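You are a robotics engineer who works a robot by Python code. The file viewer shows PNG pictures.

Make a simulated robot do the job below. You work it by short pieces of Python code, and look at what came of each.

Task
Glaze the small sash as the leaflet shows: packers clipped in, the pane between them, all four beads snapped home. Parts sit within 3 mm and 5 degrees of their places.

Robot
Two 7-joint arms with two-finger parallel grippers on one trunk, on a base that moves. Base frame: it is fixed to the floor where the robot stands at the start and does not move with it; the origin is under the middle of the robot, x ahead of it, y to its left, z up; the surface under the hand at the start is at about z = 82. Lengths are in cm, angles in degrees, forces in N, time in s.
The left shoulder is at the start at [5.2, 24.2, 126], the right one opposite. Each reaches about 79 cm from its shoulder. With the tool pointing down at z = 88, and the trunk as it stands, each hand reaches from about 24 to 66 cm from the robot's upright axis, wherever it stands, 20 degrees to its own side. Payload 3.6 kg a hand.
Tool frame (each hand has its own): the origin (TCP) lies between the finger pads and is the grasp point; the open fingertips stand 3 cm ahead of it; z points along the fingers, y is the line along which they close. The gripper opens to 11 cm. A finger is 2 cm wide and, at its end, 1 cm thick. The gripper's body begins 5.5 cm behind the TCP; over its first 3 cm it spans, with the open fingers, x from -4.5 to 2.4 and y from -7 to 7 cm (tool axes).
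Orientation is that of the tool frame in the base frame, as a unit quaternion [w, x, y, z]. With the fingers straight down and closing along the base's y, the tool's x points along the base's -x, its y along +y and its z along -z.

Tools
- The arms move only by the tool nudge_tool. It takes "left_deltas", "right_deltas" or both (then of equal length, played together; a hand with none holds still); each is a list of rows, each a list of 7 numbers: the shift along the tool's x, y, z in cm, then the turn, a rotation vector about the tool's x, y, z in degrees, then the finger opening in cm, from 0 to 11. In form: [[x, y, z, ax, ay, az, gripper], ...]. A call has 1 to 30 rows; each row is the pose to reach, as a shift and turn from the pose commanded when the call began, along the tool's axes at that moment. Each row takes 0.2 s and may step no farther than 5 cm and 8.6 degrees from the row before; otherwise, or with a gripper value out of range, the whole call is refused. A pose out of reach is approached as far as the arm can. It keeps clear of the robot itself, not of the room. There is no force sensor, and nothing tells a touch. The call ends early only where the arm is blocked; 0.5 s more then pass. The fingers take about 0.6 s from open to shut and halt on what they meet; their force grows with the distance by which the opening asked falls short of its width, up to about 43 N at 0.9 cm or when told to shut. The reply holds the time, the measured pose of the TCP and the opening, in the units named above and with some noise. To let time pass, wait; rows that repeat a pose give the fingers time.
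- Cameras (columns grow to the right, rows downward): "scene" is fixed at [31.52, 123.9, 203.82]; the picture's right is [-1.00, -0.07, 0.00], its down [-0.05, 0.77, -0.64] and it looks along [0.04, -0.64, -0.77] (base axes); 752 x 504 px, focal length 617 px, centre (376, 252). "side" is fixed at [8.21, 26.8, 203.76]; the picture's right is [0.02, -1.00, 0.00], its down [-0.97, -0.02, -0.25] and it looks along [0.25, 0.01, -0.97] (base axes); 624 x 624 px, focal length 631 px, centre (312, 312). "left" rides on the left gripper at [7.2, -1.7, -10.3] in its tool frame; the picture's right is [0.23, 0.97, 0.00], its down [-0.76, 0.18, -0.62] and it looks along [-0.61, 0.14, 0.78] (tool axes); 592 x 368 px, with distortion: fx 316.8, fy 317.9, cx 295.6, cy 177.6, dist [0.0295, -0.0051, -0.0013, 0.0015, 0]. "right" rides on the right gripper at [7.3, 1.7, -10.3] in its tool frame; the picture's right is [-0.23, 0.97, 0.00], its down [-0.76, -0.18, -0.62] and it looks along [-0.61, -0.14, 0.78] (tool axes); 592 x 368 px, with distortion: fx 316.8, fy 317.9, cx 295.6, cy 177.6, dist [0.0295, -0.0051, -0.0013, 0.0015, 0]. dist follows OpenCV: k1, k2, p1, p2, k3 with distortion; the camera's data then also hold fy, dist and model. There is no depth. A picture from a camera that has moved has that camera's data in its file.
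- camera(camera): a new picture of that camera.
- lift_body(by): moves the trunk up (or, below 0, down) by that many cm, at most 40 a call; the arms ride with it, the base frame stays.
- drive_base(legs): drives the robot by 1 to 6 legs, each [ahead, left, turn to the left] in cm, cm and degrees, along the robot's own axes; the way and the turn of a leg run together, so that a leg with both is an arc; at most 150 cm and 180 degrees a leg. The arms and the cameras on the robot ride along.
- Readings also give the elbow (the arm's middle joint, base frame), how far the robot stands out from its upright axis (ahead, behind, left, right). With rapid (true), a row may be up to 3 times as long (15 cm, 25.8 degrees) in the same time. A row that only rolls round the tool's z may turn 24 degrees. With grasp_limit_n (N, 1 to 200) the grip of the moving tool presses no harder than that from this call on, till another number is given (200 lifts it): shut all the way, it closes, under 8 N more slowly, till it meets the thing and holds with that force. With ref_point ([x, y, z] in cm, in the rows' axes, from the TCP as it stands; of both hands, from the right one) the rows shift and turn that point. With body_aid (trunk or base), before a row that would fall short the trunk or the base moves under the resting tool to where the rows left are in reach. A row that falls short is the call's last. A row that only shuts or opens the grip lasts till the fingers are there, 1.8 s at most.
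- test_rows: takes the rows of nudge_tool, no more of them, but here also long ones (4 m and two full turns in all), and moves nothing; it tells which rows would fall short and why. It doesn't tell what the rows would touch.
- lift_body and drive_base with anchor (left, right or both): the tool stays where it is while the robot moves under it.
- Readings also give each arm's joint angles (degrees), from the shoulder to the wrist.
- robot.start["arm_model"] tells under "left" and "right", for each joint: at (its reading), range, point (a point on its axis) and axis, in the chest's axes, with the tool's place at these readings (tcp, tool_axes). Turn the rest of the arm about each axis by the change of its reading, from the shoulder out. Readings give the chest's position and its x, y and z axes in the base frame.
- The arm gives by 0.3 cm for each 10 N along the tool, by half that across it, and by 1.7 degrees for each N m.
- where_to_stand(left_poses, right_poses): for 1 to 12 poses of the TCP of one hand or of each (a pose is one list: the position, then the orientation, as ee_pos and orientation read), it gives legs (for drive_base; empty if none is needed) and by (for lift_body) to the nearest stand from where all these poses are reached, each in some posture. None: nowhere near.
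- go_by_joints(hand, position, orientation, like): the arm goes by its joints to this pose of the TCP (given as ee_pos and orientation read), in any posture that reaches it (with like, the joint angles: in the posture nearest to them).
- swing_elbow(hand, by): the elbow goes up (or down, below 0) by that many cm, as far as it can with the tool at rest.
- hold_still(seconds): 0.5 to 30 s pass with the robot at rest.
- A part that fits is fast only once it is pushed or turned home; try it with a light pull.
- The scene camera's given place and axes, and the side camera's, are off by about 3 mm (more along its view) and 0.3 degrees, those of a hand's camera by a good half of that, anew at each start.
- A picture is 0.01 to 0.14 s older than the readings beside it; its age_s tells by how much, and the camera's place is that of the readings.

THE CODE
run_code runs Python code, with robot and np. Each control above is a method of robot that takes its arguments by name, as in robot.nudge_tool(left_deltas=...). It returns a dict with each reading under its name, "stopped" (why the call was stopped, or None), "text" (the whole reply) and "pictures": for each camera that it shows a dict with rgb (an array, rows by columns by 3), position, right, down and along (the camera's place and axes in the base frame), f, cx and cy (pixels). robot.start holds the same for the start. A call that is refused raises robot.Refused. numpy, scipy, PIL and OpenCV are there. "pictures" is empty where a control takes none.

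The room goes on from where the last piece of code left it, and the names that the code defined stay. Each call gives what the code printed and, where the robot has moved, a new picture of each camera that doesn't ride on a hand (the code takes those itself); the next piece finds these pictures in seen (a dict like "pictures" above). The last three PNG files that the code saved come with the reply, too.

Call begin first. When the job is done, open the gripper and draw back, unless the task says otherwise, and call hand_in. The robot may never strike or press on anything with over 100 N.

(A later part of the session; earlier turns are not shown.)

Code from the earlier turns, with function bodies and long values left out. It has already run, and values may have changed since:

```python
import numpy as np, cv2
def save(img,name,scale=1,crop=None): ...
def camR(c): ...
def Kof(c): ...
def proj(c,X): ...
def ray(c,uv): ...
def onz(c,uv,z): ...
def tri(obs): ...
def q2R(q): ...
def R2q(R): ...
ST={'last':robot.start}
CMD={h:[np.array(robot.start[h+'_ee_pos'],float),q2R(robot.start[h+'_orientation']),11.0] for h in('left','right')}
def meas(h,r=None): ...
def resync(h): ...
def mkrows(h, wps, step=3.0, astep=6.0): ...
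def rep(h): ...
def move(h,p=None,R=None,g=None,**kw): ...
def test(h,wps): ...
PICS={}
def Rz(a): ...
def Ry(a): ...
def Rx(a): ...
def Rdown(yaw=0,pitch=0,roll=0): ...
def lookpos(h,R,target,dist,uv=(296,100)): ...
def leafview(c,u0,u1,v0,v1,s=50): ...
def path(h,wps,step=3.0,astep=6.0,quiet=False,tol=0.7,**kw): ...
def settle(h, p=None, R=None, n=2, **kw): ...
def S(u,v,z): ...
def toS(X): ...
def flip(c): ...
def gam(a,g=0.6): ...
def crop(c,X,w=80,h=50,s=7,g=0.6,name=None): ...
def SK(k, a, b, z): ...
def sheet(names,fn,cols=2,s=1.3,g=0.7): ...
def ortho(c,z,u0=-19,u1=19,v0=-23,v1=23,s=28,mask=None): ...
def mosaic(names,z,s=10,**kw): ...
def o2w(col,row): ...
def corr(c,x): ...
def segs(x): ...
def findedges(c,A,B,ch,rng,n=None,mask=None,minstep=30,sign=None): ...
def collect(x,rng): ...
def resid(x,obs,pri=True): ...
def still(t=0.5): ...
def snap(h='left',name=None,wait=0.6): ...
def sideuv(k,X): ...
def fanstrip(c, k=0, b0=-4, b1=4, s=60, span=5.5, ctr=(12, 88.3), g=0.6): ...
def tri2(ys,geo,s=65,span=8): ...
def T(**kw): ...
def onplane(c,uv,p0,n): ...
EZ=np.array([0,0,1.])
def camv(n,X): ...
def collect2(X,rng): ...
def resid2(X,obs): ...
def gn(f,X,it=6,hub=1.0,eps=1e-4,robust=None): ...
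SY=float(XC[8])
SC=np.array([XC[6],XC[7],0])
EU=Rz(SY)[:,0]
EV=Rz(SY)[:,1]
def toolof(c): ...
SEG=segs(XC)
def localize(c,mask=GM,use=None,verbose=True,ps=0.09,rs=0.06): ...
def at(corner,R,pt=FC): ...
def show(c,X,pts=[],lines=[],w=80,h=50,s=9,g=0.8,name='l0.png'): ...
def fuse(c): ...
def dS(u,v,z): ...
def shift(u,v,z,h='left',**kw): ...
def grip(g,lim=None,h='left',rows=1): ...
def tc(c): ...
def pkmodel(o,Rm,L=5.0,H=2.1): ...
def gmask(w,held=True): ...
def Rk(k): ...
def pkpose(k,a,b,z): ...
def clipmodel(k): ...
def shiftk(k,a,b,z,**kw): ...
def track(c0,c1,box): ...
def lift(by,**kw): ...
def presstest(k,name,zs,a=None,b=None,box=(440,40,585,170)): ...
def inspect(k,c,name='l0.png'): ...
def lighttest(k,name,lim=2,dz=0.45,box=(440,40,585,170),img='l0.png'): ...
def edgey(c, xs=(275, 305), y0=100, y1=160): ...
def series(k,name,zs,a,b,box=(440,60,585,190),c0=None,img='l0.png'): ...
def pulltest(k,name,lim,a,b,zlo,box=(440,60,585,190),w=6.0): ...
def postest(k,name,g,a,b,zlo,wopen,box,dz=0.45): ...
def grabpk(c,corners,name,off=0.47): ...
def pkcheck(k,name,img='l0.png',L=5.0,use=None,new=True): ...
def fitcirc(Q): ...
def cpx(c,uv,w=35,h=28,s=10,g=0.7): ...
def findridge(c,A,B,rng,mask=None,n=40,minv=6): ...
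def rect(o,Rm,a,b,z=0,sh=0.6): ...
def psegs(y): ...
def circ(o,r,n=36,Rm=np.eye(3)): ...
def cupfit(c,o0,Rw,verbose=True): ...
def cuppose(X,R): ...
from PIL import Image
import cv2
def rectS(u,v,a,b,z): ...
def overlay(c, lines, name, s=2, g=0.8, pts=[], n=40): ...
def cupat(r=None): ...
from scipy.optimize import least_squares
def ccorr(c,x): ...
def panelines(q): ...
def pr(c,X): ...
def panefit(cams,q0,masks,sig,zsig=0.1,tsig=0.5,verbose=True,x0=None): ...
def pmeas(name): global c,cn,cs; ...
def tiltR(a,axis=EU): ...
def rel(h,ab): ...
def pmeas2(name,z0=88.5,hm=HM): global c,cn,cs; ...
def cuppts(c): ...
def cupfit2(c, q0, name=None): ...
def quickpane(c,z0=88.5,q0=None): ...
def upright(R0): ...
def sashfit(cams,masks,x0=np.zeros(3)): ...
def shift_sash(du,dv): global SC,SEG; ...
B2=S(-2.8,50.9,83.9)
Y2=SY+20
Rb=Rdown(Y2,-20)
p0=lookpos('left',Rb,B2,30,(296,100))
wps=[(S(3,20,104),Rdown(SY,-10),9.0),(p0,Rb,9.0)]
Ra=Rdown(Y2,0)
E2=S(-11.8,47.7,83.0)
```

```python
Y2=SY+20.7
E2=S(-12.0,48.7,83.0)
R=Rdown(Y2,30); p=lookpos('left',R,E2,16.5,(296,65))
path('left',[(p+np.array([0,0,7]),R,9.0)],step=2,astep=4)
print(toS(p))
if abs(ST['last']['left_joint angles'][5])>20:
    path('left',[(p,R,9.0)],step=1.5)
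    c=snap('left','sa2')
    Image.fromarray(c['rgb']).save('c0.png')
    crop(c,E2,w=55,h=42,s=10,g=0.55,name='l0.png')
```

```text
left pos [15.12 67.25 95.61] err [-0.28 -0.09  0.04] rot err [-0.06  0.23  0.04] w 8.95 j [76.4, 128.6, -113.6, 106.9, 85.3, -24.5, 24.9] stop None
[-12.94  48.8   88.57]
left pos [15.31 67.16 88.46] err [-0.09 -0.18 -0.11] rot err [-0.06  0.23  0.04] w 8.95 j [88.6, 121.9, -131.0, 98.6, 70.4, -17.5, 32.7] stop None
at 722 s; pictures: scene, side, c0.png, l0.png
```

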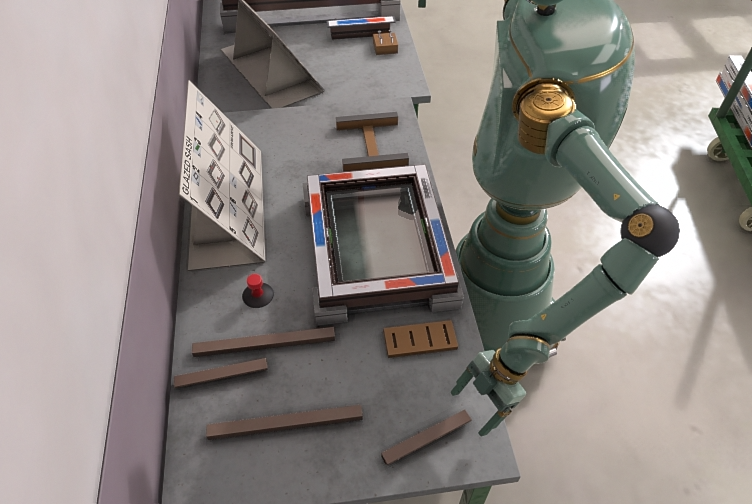

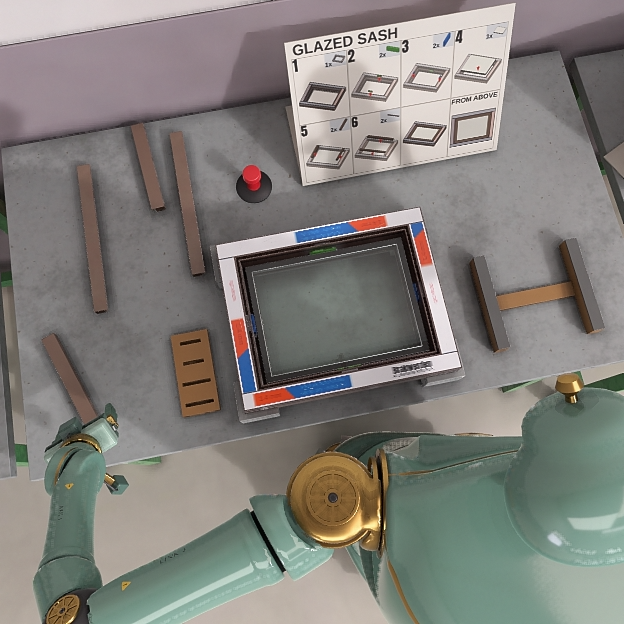

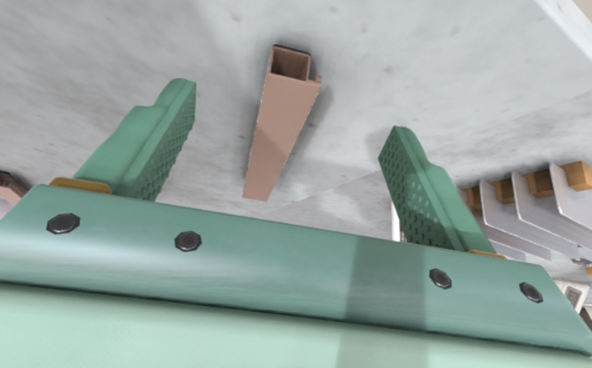

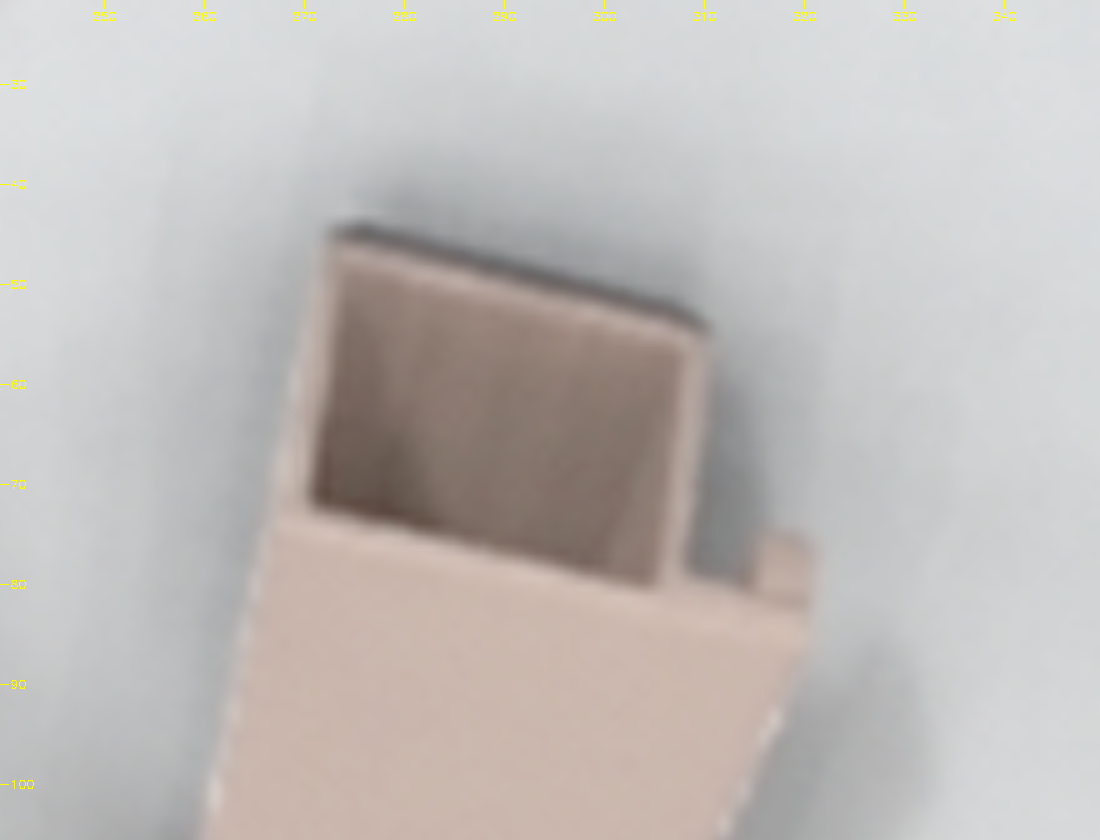

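```python
from scipy.ndimage import map_coordinates
def rectify(c,o,e1,e2,r1,r2,res=0.005,g=0.55,name='l0.png',tick=0.5,lines=[],ret=False):
    a=np.arange(r1[0],r1[1],res); b=np.arange(r2[1],r2[0],-res)
    Aa,Bb=np.meshgrid(a,b)
    X=o+Aa.reshape(-1,1)*e1+Bb.reshape(-1,1)*e2
    uv=pr(c,X).astype(np.float32).reshape(len(b),len(a),2)
    im=cv2.remap(c['rgb'],uv[...,0],uv[...,1],cv2.INTER_CUBIC)
    raw=im.copy()
    im=(255*(im/255.)**g).astype(np.uint8).copy()
    for t in np.arange(np.ceil(r1[0]/(tick/5))*tick/5,r1[1],tick/5):
        x=int(round((t-r1[0])/res)); big=abs(t/tick-round(t/tick))<1e-3
        cv2.line(im,(x,0),(x,14 if big else 6),(255,255,0),1)
        if big: cv2.putText(im,'%g'%round(t,2),(x-8,28),0,0.4,(255,255,0))
    for t in np.arange(np.ceil(r2[0]/(tick/5))*tick/5,r2[1],tick/5):
        y=int(round((r2[1]-t)/res)); big=abs(t/tick-round(t/tick))<1e-3
        cv2.line(im,(0,y),(14 if big else 6,y),(255,255,0),1)
        if big: cv2.putText(im,'%g'%round(t,2),(16,y+4),0,0.4,(255,255,0))
    for (a0,b0),(a1,b1) in lines:
        cv2.line(im,(int(round((a0-r1[0])/res)),int(round((r2[1]-b0)/res))),(int(round((a1-r1[0])/res)),int(round((r2[1]-b1)/res))),(255,0,255),1,cv2.LINE_AA)
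    if ret: return im,raw,a,b
    Image.fromarray(im).save(name)
c=fuse(PICS['sa2'])
b0=onz(c,(272.6,43.9),82.0); b1=onz(c,(310.6,53.6),82.0); print(toS(b0),toS(b1),np.linalg.norm(b1-b0))
d2=np.array([np.cos(np.radians(Y2)),np.sin(np.radians(Y2)),0]); n2=np.cross(EZ,d2)
o=(b0+b1)/2; o=o+n2*((b0-o)@n2)
rectify(c,o,n2,EZ,(-0.6,3.4),(-0.5,2.6),res=0.004)
```

```text
[-11.47  47.54  82.  ] [-12.14  49.38  82.  ] 1.9531620352946089
at 722 s; pictures: l0.png
```

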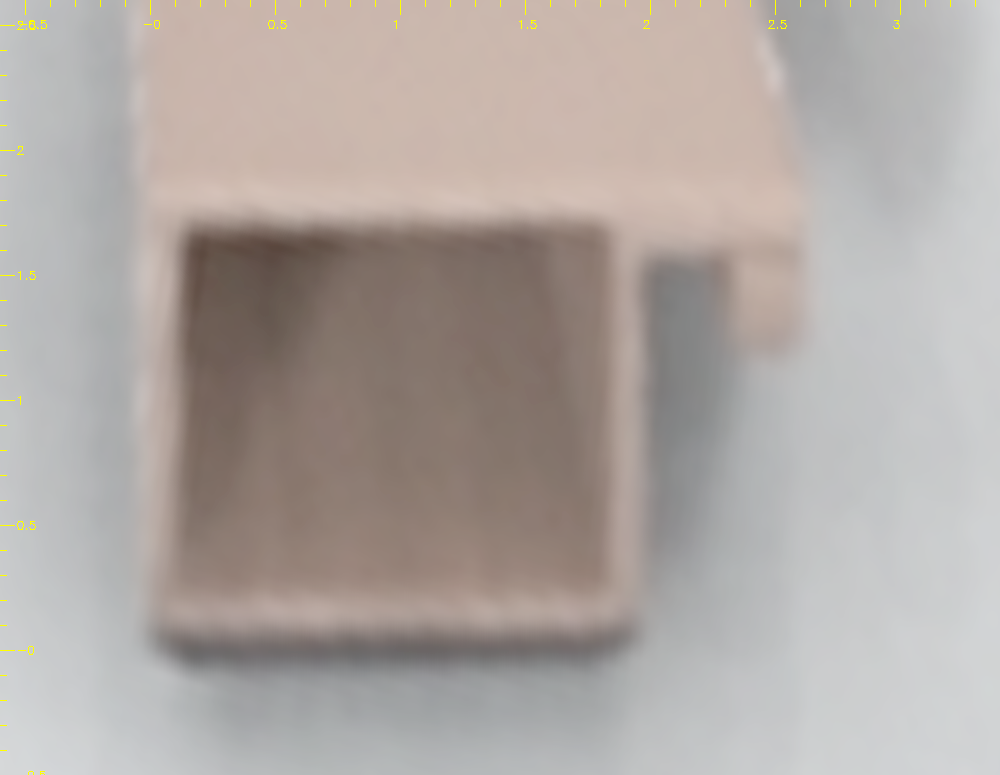

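```python
BS2=o+n2*1.3   # near end, middle of top width, table level
path('left',[(CMD['left'][0]+np.array([0,0,7]),Rdown(Y2,20),9.0)],step=2,astep=4)
R=Rdown(Y2-55,25); p=lookpos('left',R,BS2+n2*1.3+d2*2+EZ*1.2,18,(296,80))
print(toS(p),'tip z',(p+R@np.array([0,0,3]))[2],'cam',toS(p+R@np.array([7.2,-1.7,-10.3])))
test('left',[(p+np.array([0,0,7]),R,9.0),(p,R,9.0)])
```

```text
left pos [15.32 67.29 95.26] err [-0.08 -0.05 -0.31] rot err [-0.17 -0.25  0.3 ] w 8.95 j [73.1, 124.4, -108.7, 103.1, 100.1, -36.8, 21.0] stop None
[-11.99  51.89  89.37] tip z 86.65202452381395 cam [-21.94  56.62  95.66]
every row is in reach
at 724 s; pictures: scene, side
```

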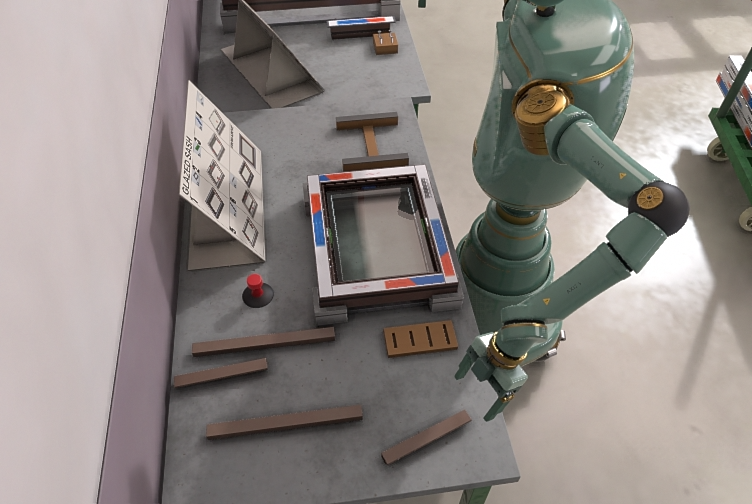

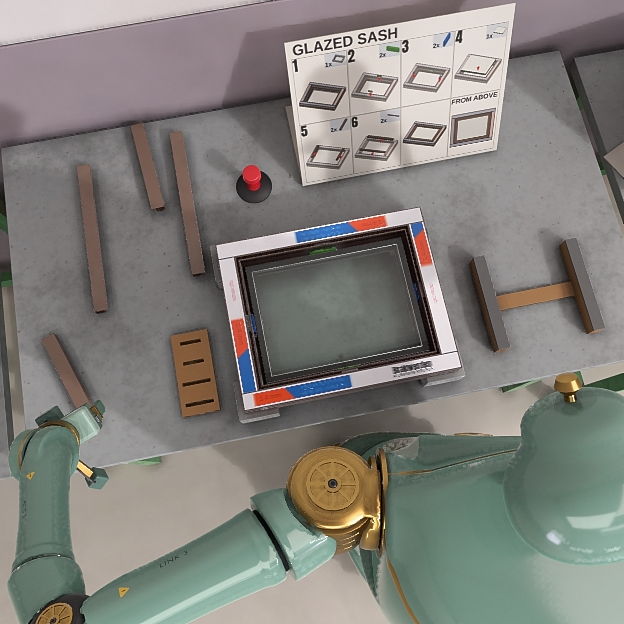

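```python
path('left',[(p+np.array([0,0,7]),R,9.0)],step=2,astep=5)
path('left',[(p,R,9.0)],step=1.5)
c=fuse(snap('left','sa3'))
Image.fromarray(c['rgb']).save('c0.png')
crop(c,BS2+n2*0.5+d2*1+EZ*1.2,w=60,h=42,s=9,g=0.55,name='l1.png')
rectify(c,o+n2*2.6,-d2,EZ,(-12,2),(-2.5,3.5),res=0.01,name='l0.png')
```

```text
left pos [15.55 70.37 96.27] err [-0.11 -0.19 -0.1 ] rot err [-0.03  0.08  0.21] w 8.95 j [100.5, 121.4, -115.1, 75.6, 138.9, -72.9, -57.9] stop None
left pos [15.56 70.39 89.47] err [-0.1  -0.17  0.1 ] rot err [-0.08 -0.03  0.32] w 8.95 j [111.9, 118.5, -132.7, 68.0, 139.4, -65.4, -67.2] stop None
at 729 s; pictures: scene, side, c0.png, l1.png, l0.png
```

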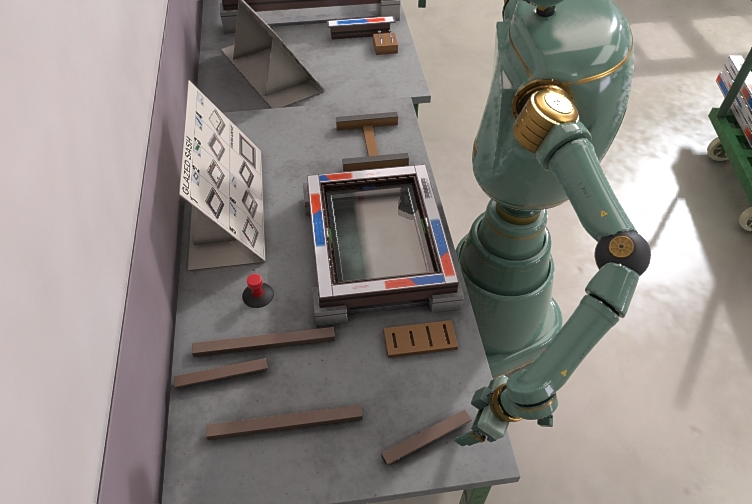

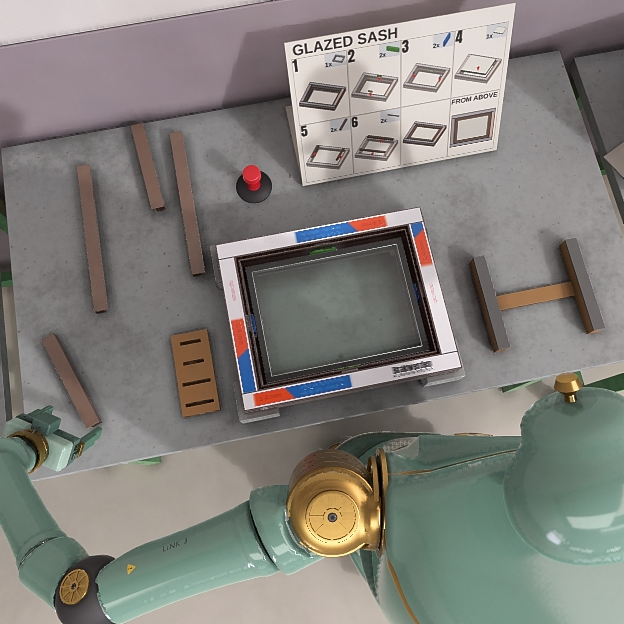

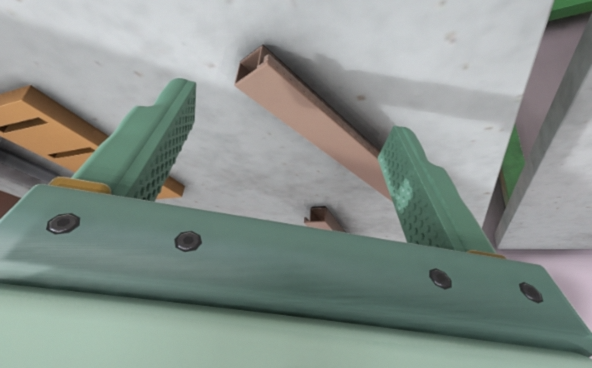

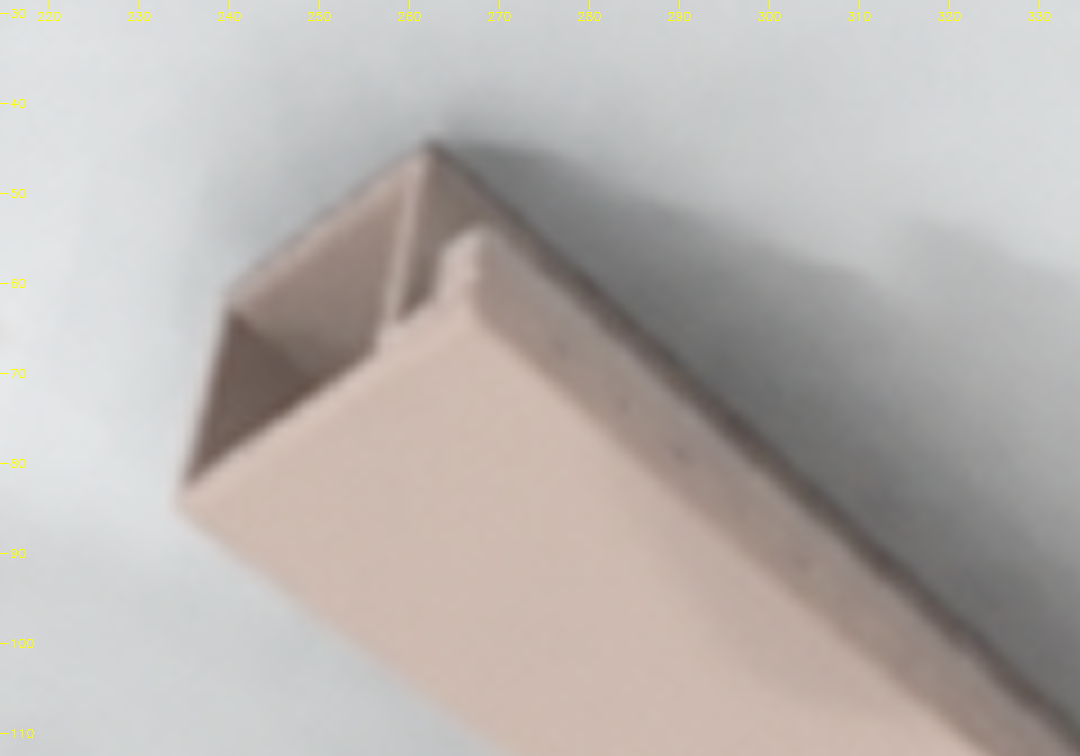

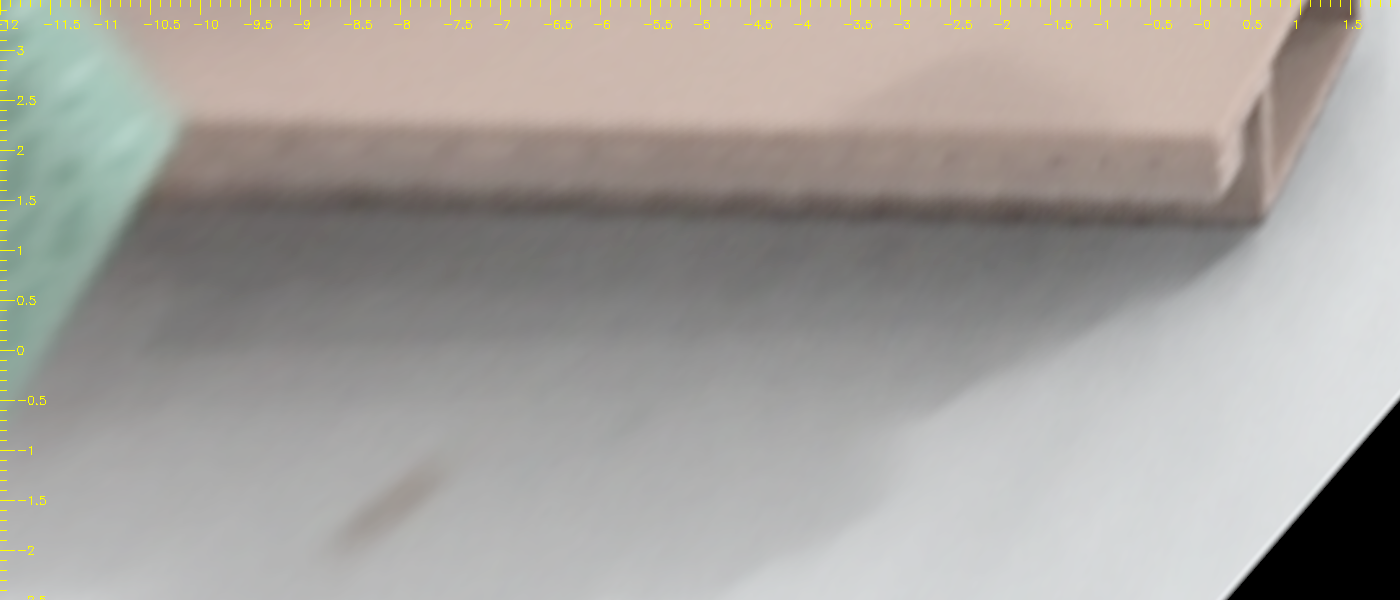

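```python
BC2=BS2+d2*9.8+EZ*1.88
R=Rdown(Y2-77,0); p=lookpos('left',R,BC2,25,(296,45)); print(toS(p))
wps=[(CMD['left'][0]+np.array([0,0,7]),CMD['left'][1],9.0),(p,R,9.0)]
test('left',wps)
```

```text
[-2.32 51.76 97.57]
every row is in reach
at 729 s; pictures: scene, side
```

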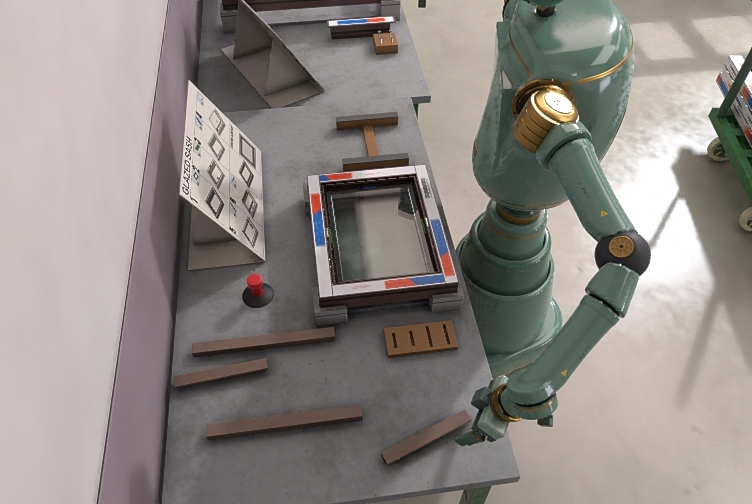

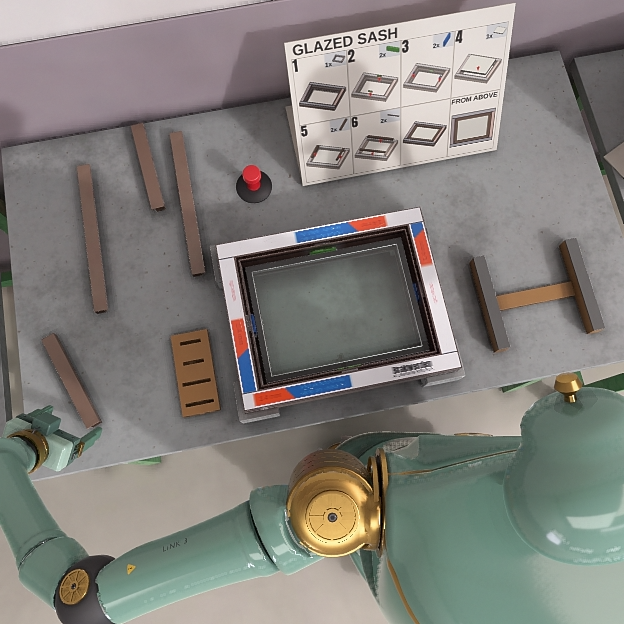

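```python
path('left',wps,step=2,astep=5)
c=fuse(snap('left','sa4'))
Image.fromarray(c['rgb']).save('c0.png')
rectify(c,BC2,d2,n2,(-11.5,11.5),(-3,3),res=0.016,name='l0.png',tick=1)
```

```text
left pos [25.2  72.42 97.46] err [ 0.07 -0.1  -0.11] rot err [-0.34 -0.23 -0.12] w 8.95 j [92.0, 98.1, -107.8, 67.5, 123.3, -84.2, -51.7] stop None
at 732 s; pictures: scene, side, c0.png, l0.png
```

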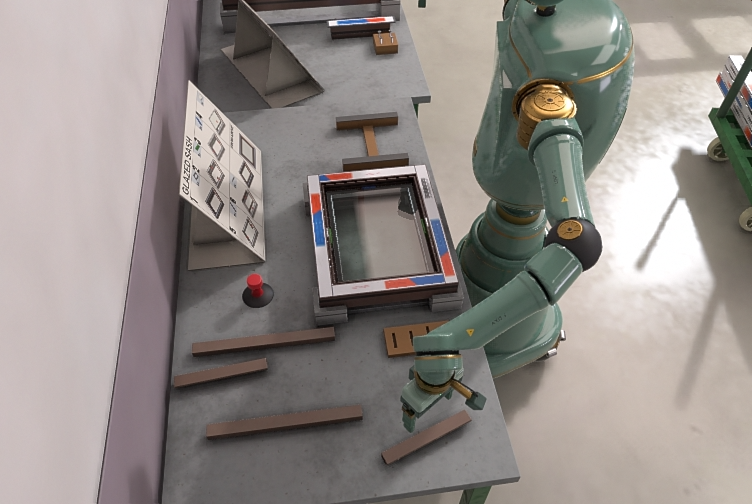

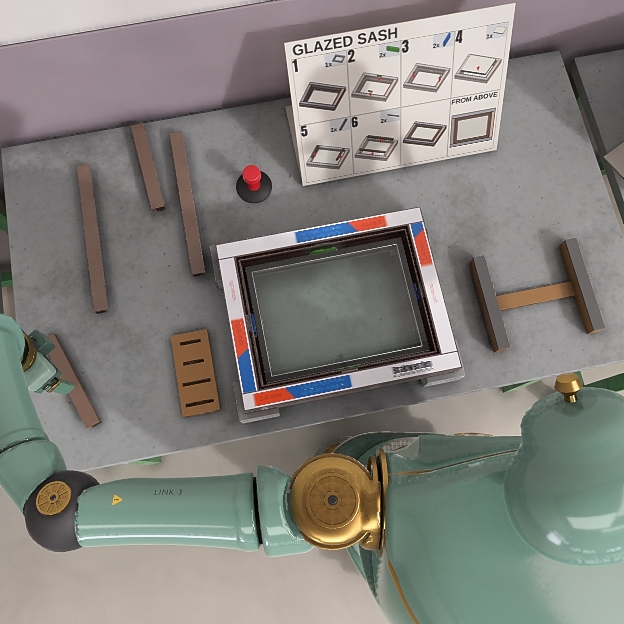

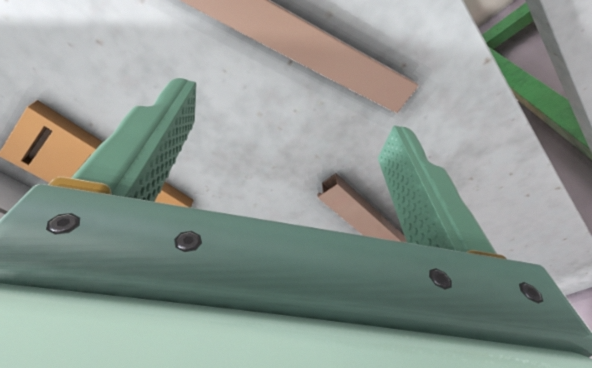

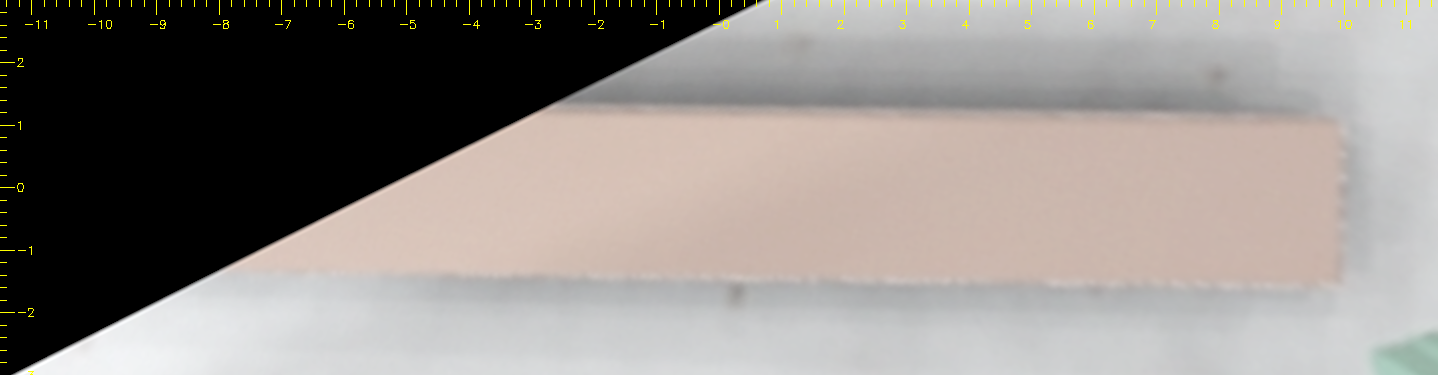

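```python
R=Rdown(Y2-102,0); p=lookpos('left',R,BC2,26,(296,55)); print(toS(p))
path('left',[(p,R,11.0)],step=2,astep=5)
c=fuse(snap('left','sa5'))
Image.fromarray(c['rgb']).save('c0.png')
rectify(c,BC2,d2,n2,(-11.5,11.5),(-3,3),res=0.016,name='l0.png',tick=1)
```

```text
[-2.91 52.51 98.33]
left pos [24.45 73.08 98.23] err [ 0.06 -0.04 -0.1 ] rot err [0.06 0.09 0.02] w 10.96 j [92.5, 99.1, -106.5, 67.0, 123.1, -86.4, -77.2] stop None
at 734 s; pictures: scene, side, c0.png, l0.png
```

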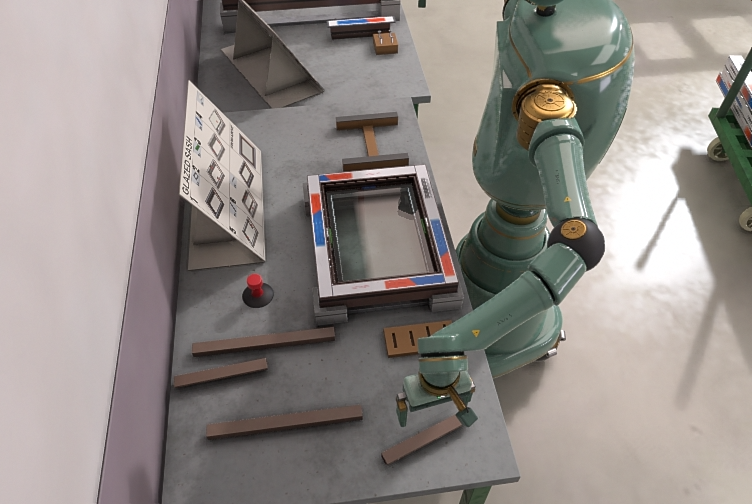

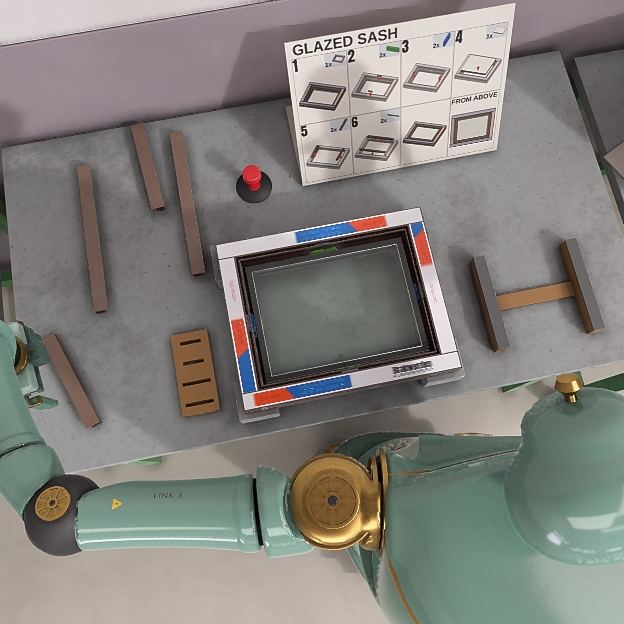

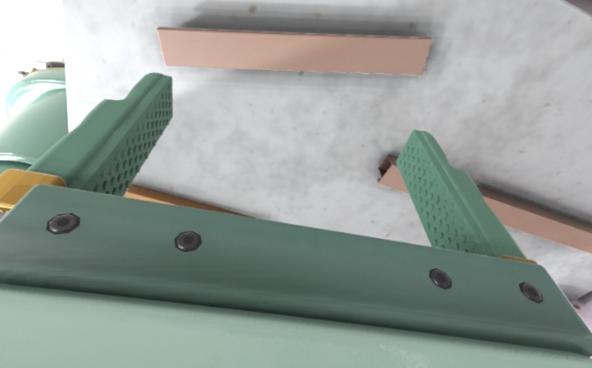

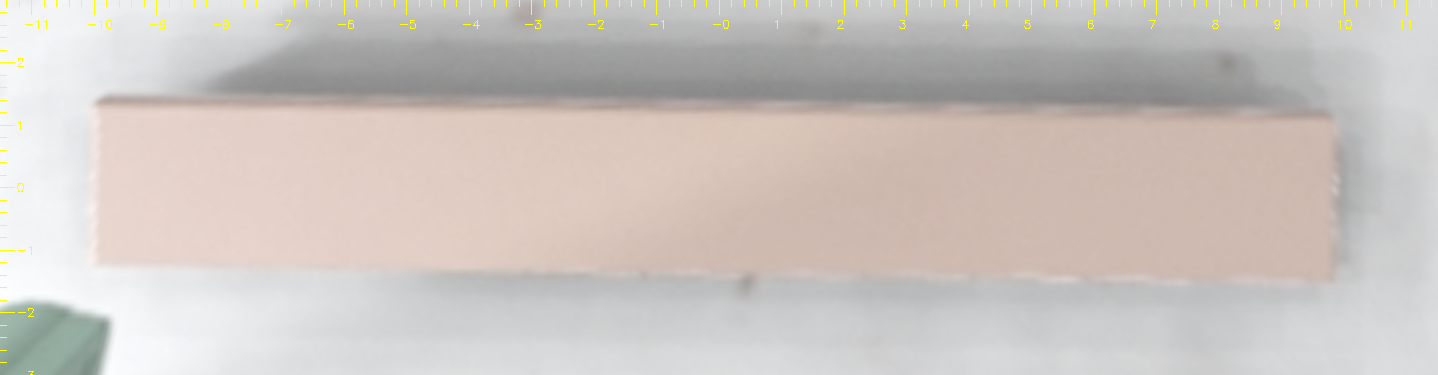

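```python
def chroma(raw): 
    raw=raw.astype(float); return (raw[...,0]-raw[...,2])/(raw.mean(-1)+20)*100
def edge1(prof,xs,sign,lo,hi,sm=2):
    from scipy.ndimage import gaussian_filter1d
    g=sign*gaussian_filter1d(prof,sm,order=1)*np.sign(xs[1]-xs[0]); m=(xs>=lo)&(xs<=hi)
    idx=np.where(m)[0]; i=idx[np.argmax(g[idx])]
    w=np.clip(g[max(i-3*sm,0):i+3*sm+1]-0.3*g[i],0,None); 
    return (xs[max(i-3*sm,0):i+3*sm+1]*w).sum()/w.sum(), g[i]
def beadtop(c,C,yaw,L,rng=(-9,9),ends=(True,True),W=2.6,verbose=True,tol=0.5):
    d=np.array([np.cos(np.radians(yaw)),np.sin(np.radians(yaw)),0]); n=np.cross(EZ,d)
    im,raw,a,b=rectify(c,C,d,n,(-L/2-1.5,L/2+1.5),(-2.5,2.5),res=0.02,ret=True)
    ch=chroma(raw); out={}
    E=[]
    for a0 in np.arange(rng[0],rng[1]+.01,0.5):
        m=(np.abs(a-a0)<0.25)
        if raw[:,m].sum(-1).min()==0: continue
        prof=ch[:,m].mean(1)
        e1,g1=edge1(prof,b,1,-W/2-tol,-W/2+tol); e2,g2=edge1(prof,b,-1,W/2-tol,W/2+tol)
        E.append((a0,e1,e2,g1,g2))
    E=np.array(E)
    def lf(x,y):
        return least_squares(lambda q:q[0]+q[1]*x-y,[np.median(y),0],loss='cauchy',f_scale=0.015).x
    l1=lf(E[:,0],E[:,1]); l2=lf(E[:,0],E[:,2])
    out.update(lo=l1[0],hi=l2[0],w=l2[0]-l1[0],yaw1=np.degrees(l1[1]),yaw2=np.degrees(l2[1]))
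    prof=ch[np.abs(b)<0.8].mean(0)
    if ends[0]: out['e0']=edge1(prof,a,1,-L/2-1,-L/2+1)[0]
    if ends[1]: out['e1']=edge1(prof,a,-1,L/2-1,L/2+1)[0]
    if verbose: print({k:round(float(v),3) for k,v in out.items()})
    return out,d,n
c=fuse(PICS['sa5'])
o5,_,_=beadtop(c,BC2,Y2,19.8)
Y2b=Y2+o5['yaw1']; BC2b=BC2+d2*(o5['e0']+o5['e1'])/2+n2*(o5['lo']+1.3)
o5,d2b,n2b=beadtop(c,BC2b,Y2b,19.8)
rectify(c,BC2b*[1,1,0]+[0,0,82],d2b,n2b,(-11.5,11.5),(-6,6),res=0.016,name='l0.png',tick=1,g=1.5)
print(toS(BC2b),Y2b-SY)
R2=Rdown(Y2b,0)
path('left',[(BC2b+EZ*13,Rdown(Y2b-50,0),5.0),(BC2b+EZ*9,R2,5.0)],step=2,astep=6)
c=snap('left','sa6')
grip(0,200)
path('left',[(BC2b-0.3*n2b+EZ*3.8,R2,0)],step=1.5)
for dz in [3.4,3.2,3.05,2.9,2.75,2.6]:
    move('left',BC2b-0.3*n2b+EZ*dz,R2,0,quiet=True)
    pm=meas('left')[0]; e=pm-CMD['left'][0]; print(dz,round(pm[2]-3,2),e)
    if e[2]>0.22: break
move('left',BC2b+EZ*5,R2,0,quiet=True)
```

```text
{'lo': -1.371, 'hi': 1.341, 'w': 2.713, 'yaw1': -0.737, 'yaw2': -0.735, 'e0': -10.006, 'e1': 9.879}
{'lo': -1.299, 'hi': 1.413, 'w': 2.712, 'yaw1': 0.007, 'yaw2': -0.006, 'e0': -9.944, 'e1': 9.939}
[-2.78 52.14 83.88] 19.962509330564394
left pos [24.62 72.69 92.71] err [ 0.02 -0.1  -0.17] rot err [-0.24  0.41  0.09] w 5.0 j [77.4, 94.3, -105.9, 63.3, 128.0, -72.3, 16.7] stop None
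width 0.02 None
left pos [24.71 72.63 87.49] err [-0.05  0.09 -0.19] rot err [-0.32  0.27 -0.17] w 0.02 j [70.6, 87.5, -111.5, 56.6, 135.5, -61.7, 8.2] stop None
3.4 84.29 [-0.    0.01  0.01]
3.2 84.07 [-0.14 -0.17 -0.01]
3.05 84.06 [-0.13 -0.16  0.13]
2.9 84.06 [-0.14 -0.17  0.28]
at 744 s; pictures: scene, side, l0.png
```

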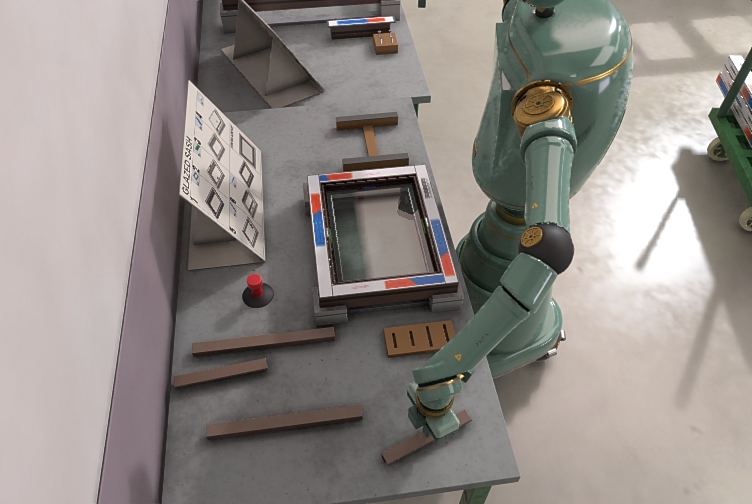

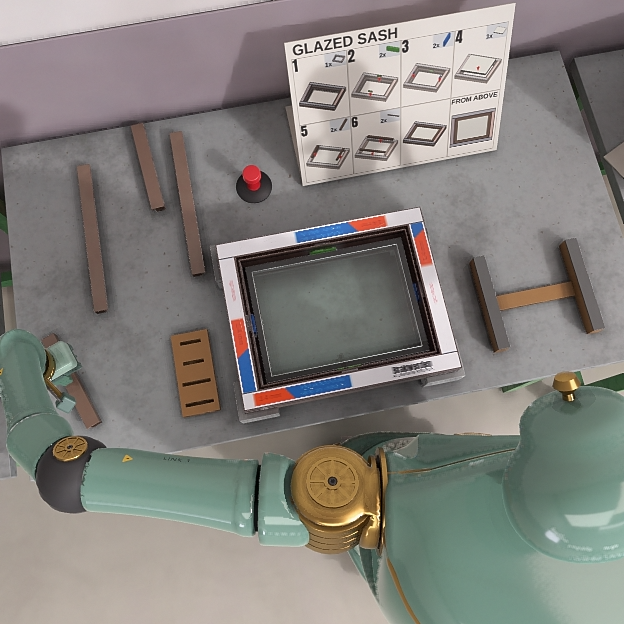

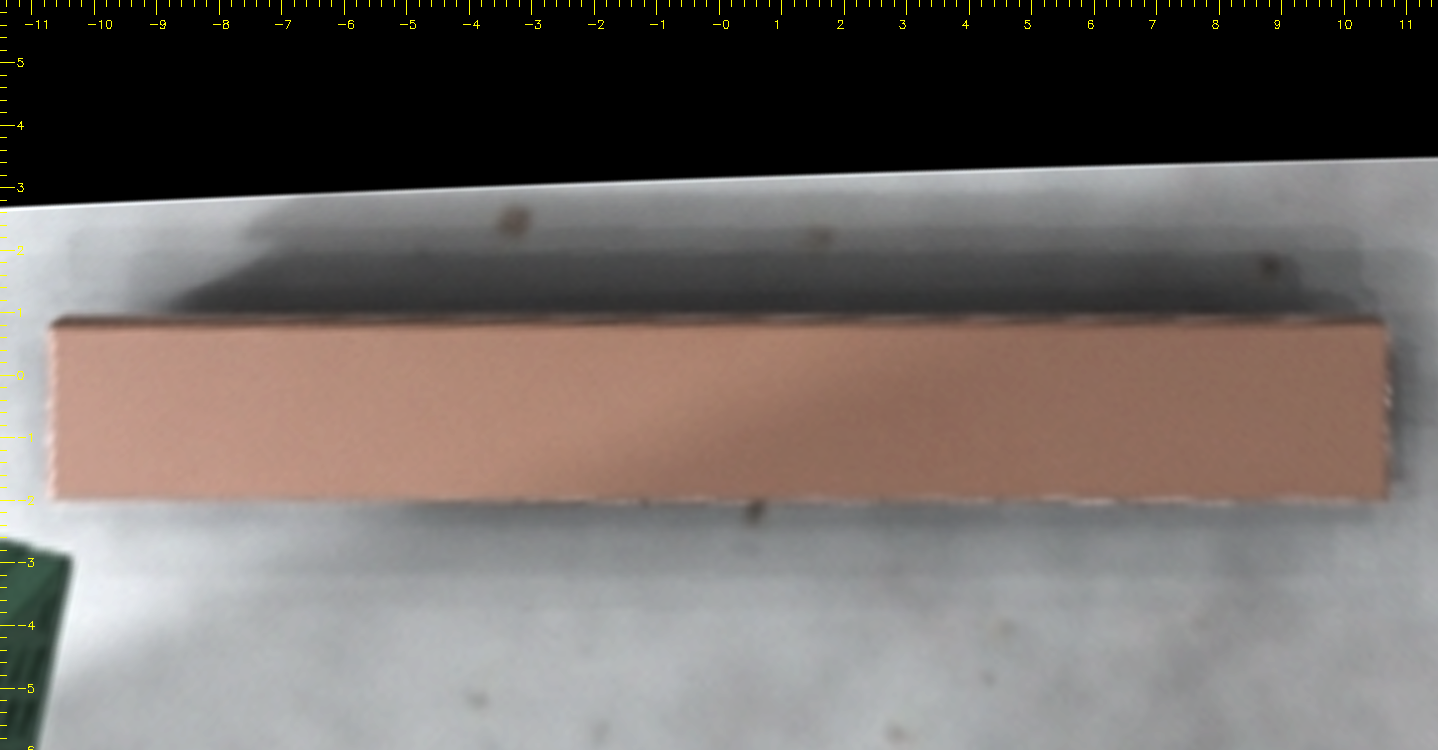

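```python
BC2b[2]=84.0
grip(4.6)
move('left',BC2b*[1,1,0]+[0,0,86.73],R2,4.6,step=0.7)
c=fuse(snap('left','sa7'))
Image.fromarray(c['rgb']).save('c0.png')
rectify(c,BC2b*[1,1,0]+[0,0,82],d2b,n2b,(-7,9),(-6,6),res=0.016,name='l0.png',tick=1,g=1.5)
print(toolof(c)[0]-CMD['left'][0])
o7,_,_=beadtop(c,BC2b,Y2b,19.8,rng=(-4.5,5),ends=(False,False))
```

```text
width 4.66 None
left pos [24.48 72.84 86.74] err [-0.12  0.05  0.01] rot err [-0.17  0.19  0.34] w 4.66 j [68.1, 86.3, -111.4, 54.8, 137.7, -60.0, 6.4] stop None
[-0.09 -0.04  0.05]
{'lo': -1.307, 'hi': 1.327, 'w': 2.634, 'yaw1': -0.149, 'yaw2': -0.045}
at 746 s; pictures: scene, side, c0.png, l0.png
```

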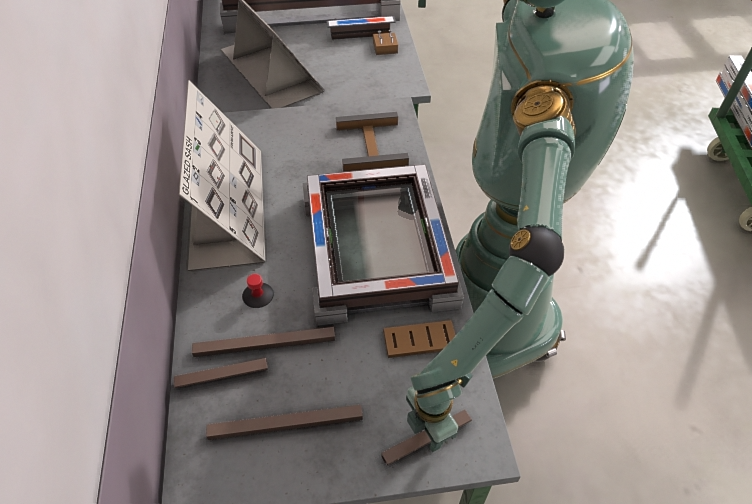

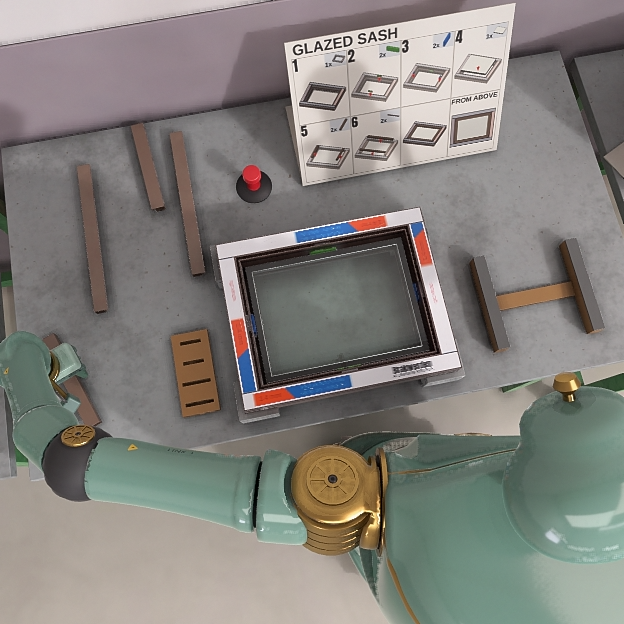

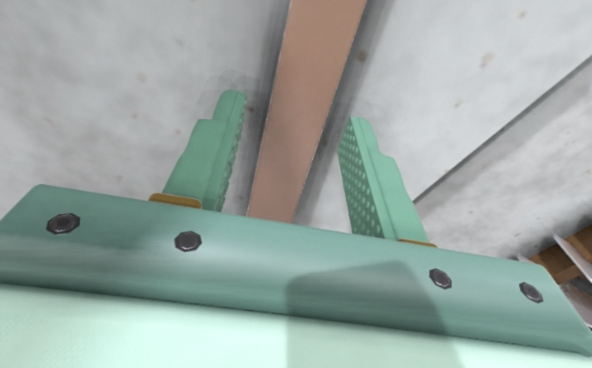

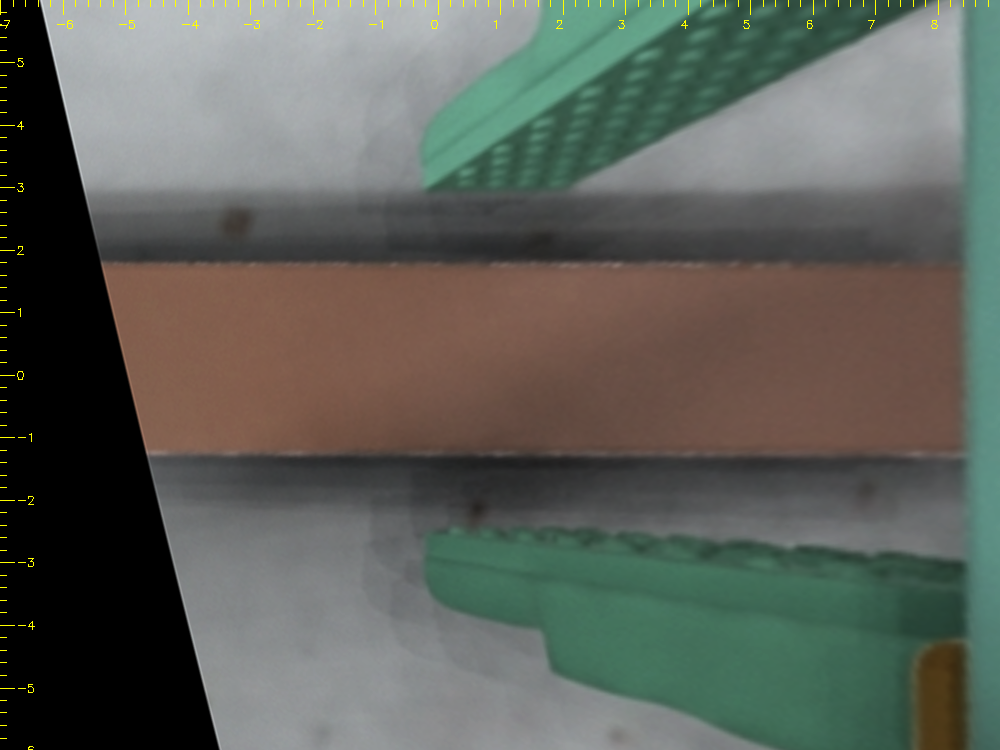

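```python
def inhand(c,o0,L,rng=(-4.2,5),W=2.6,verbose=True):
    # bead top in the tool frame; bead x along tool -x, y along tool +y, up = tool -z
    ct=tc(c); ct['rgb']=c['rgb']
    F=np.diag([-1.,1,-1])
    cw=dict(ct); cw['position']=F@np.array(ct['position'])
    for k in ['right','down','along']: cw[k]=F@np.array(ct[k])
    C=F@o0
    return cw,C
grip(0,25)
c=snap('left','sa8')
cf=fuse(c)
rectify(cf,BC2b*[1,1,0]+[0,0,82],d2b,n2b,(-7,9),(-6,6),res=0.016,name='l0.png',tick=1,g=1.5)
pt,Rt=toolof(cf)[:2]
print('bead centre in tool',Rt.T@(BC2b+0.05*d2b-pt))
cw,C=inhand(c,np.array([0,0,2.73]),19.8)
o8,_,_=beadtop(cw,C,0,19.8,rng=(-4.2,5),ends=(False,False),tol=0.25)
move('left',CMD['left'][0]+EZ*1.0,R2,0,step=0.4)
c=snap('left','sa9')
cw,C=inhand(c,np.array([0,0,2.73]),19.8)
o9,_,_=beadtop(cw,C,0,19.8,rng=(-4.2,5),ends=(False,False),tol=0.25)
sheet(['sa8','sa9'],'c0.png',cols=2,s=1.3)
```

```text
width 2.55 None
bead centre in tool [-0.14 -0.01  2.84]
{'lo': -1.231, 'hi': 1.278, 'w': 2.509, 'yaw1': 2.788, 'yaw2': -0.109}
left pos [24.59 72.73 87.72] err [-0.01 -0.06 -0.01] rot err [-0.06  0.22  0.09] w 2.55 j [69.3, 87.6, -110.2, 56.3, 135.4, -61.7, 8.1] stop None
{'lo': -1.226, 'hi': 1.274, 'w': 2.501, 'yaw1': 2.711, 'yaw2': -0.133}
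at 750 s; pictures: scene, side, l0.png, c0.png
```

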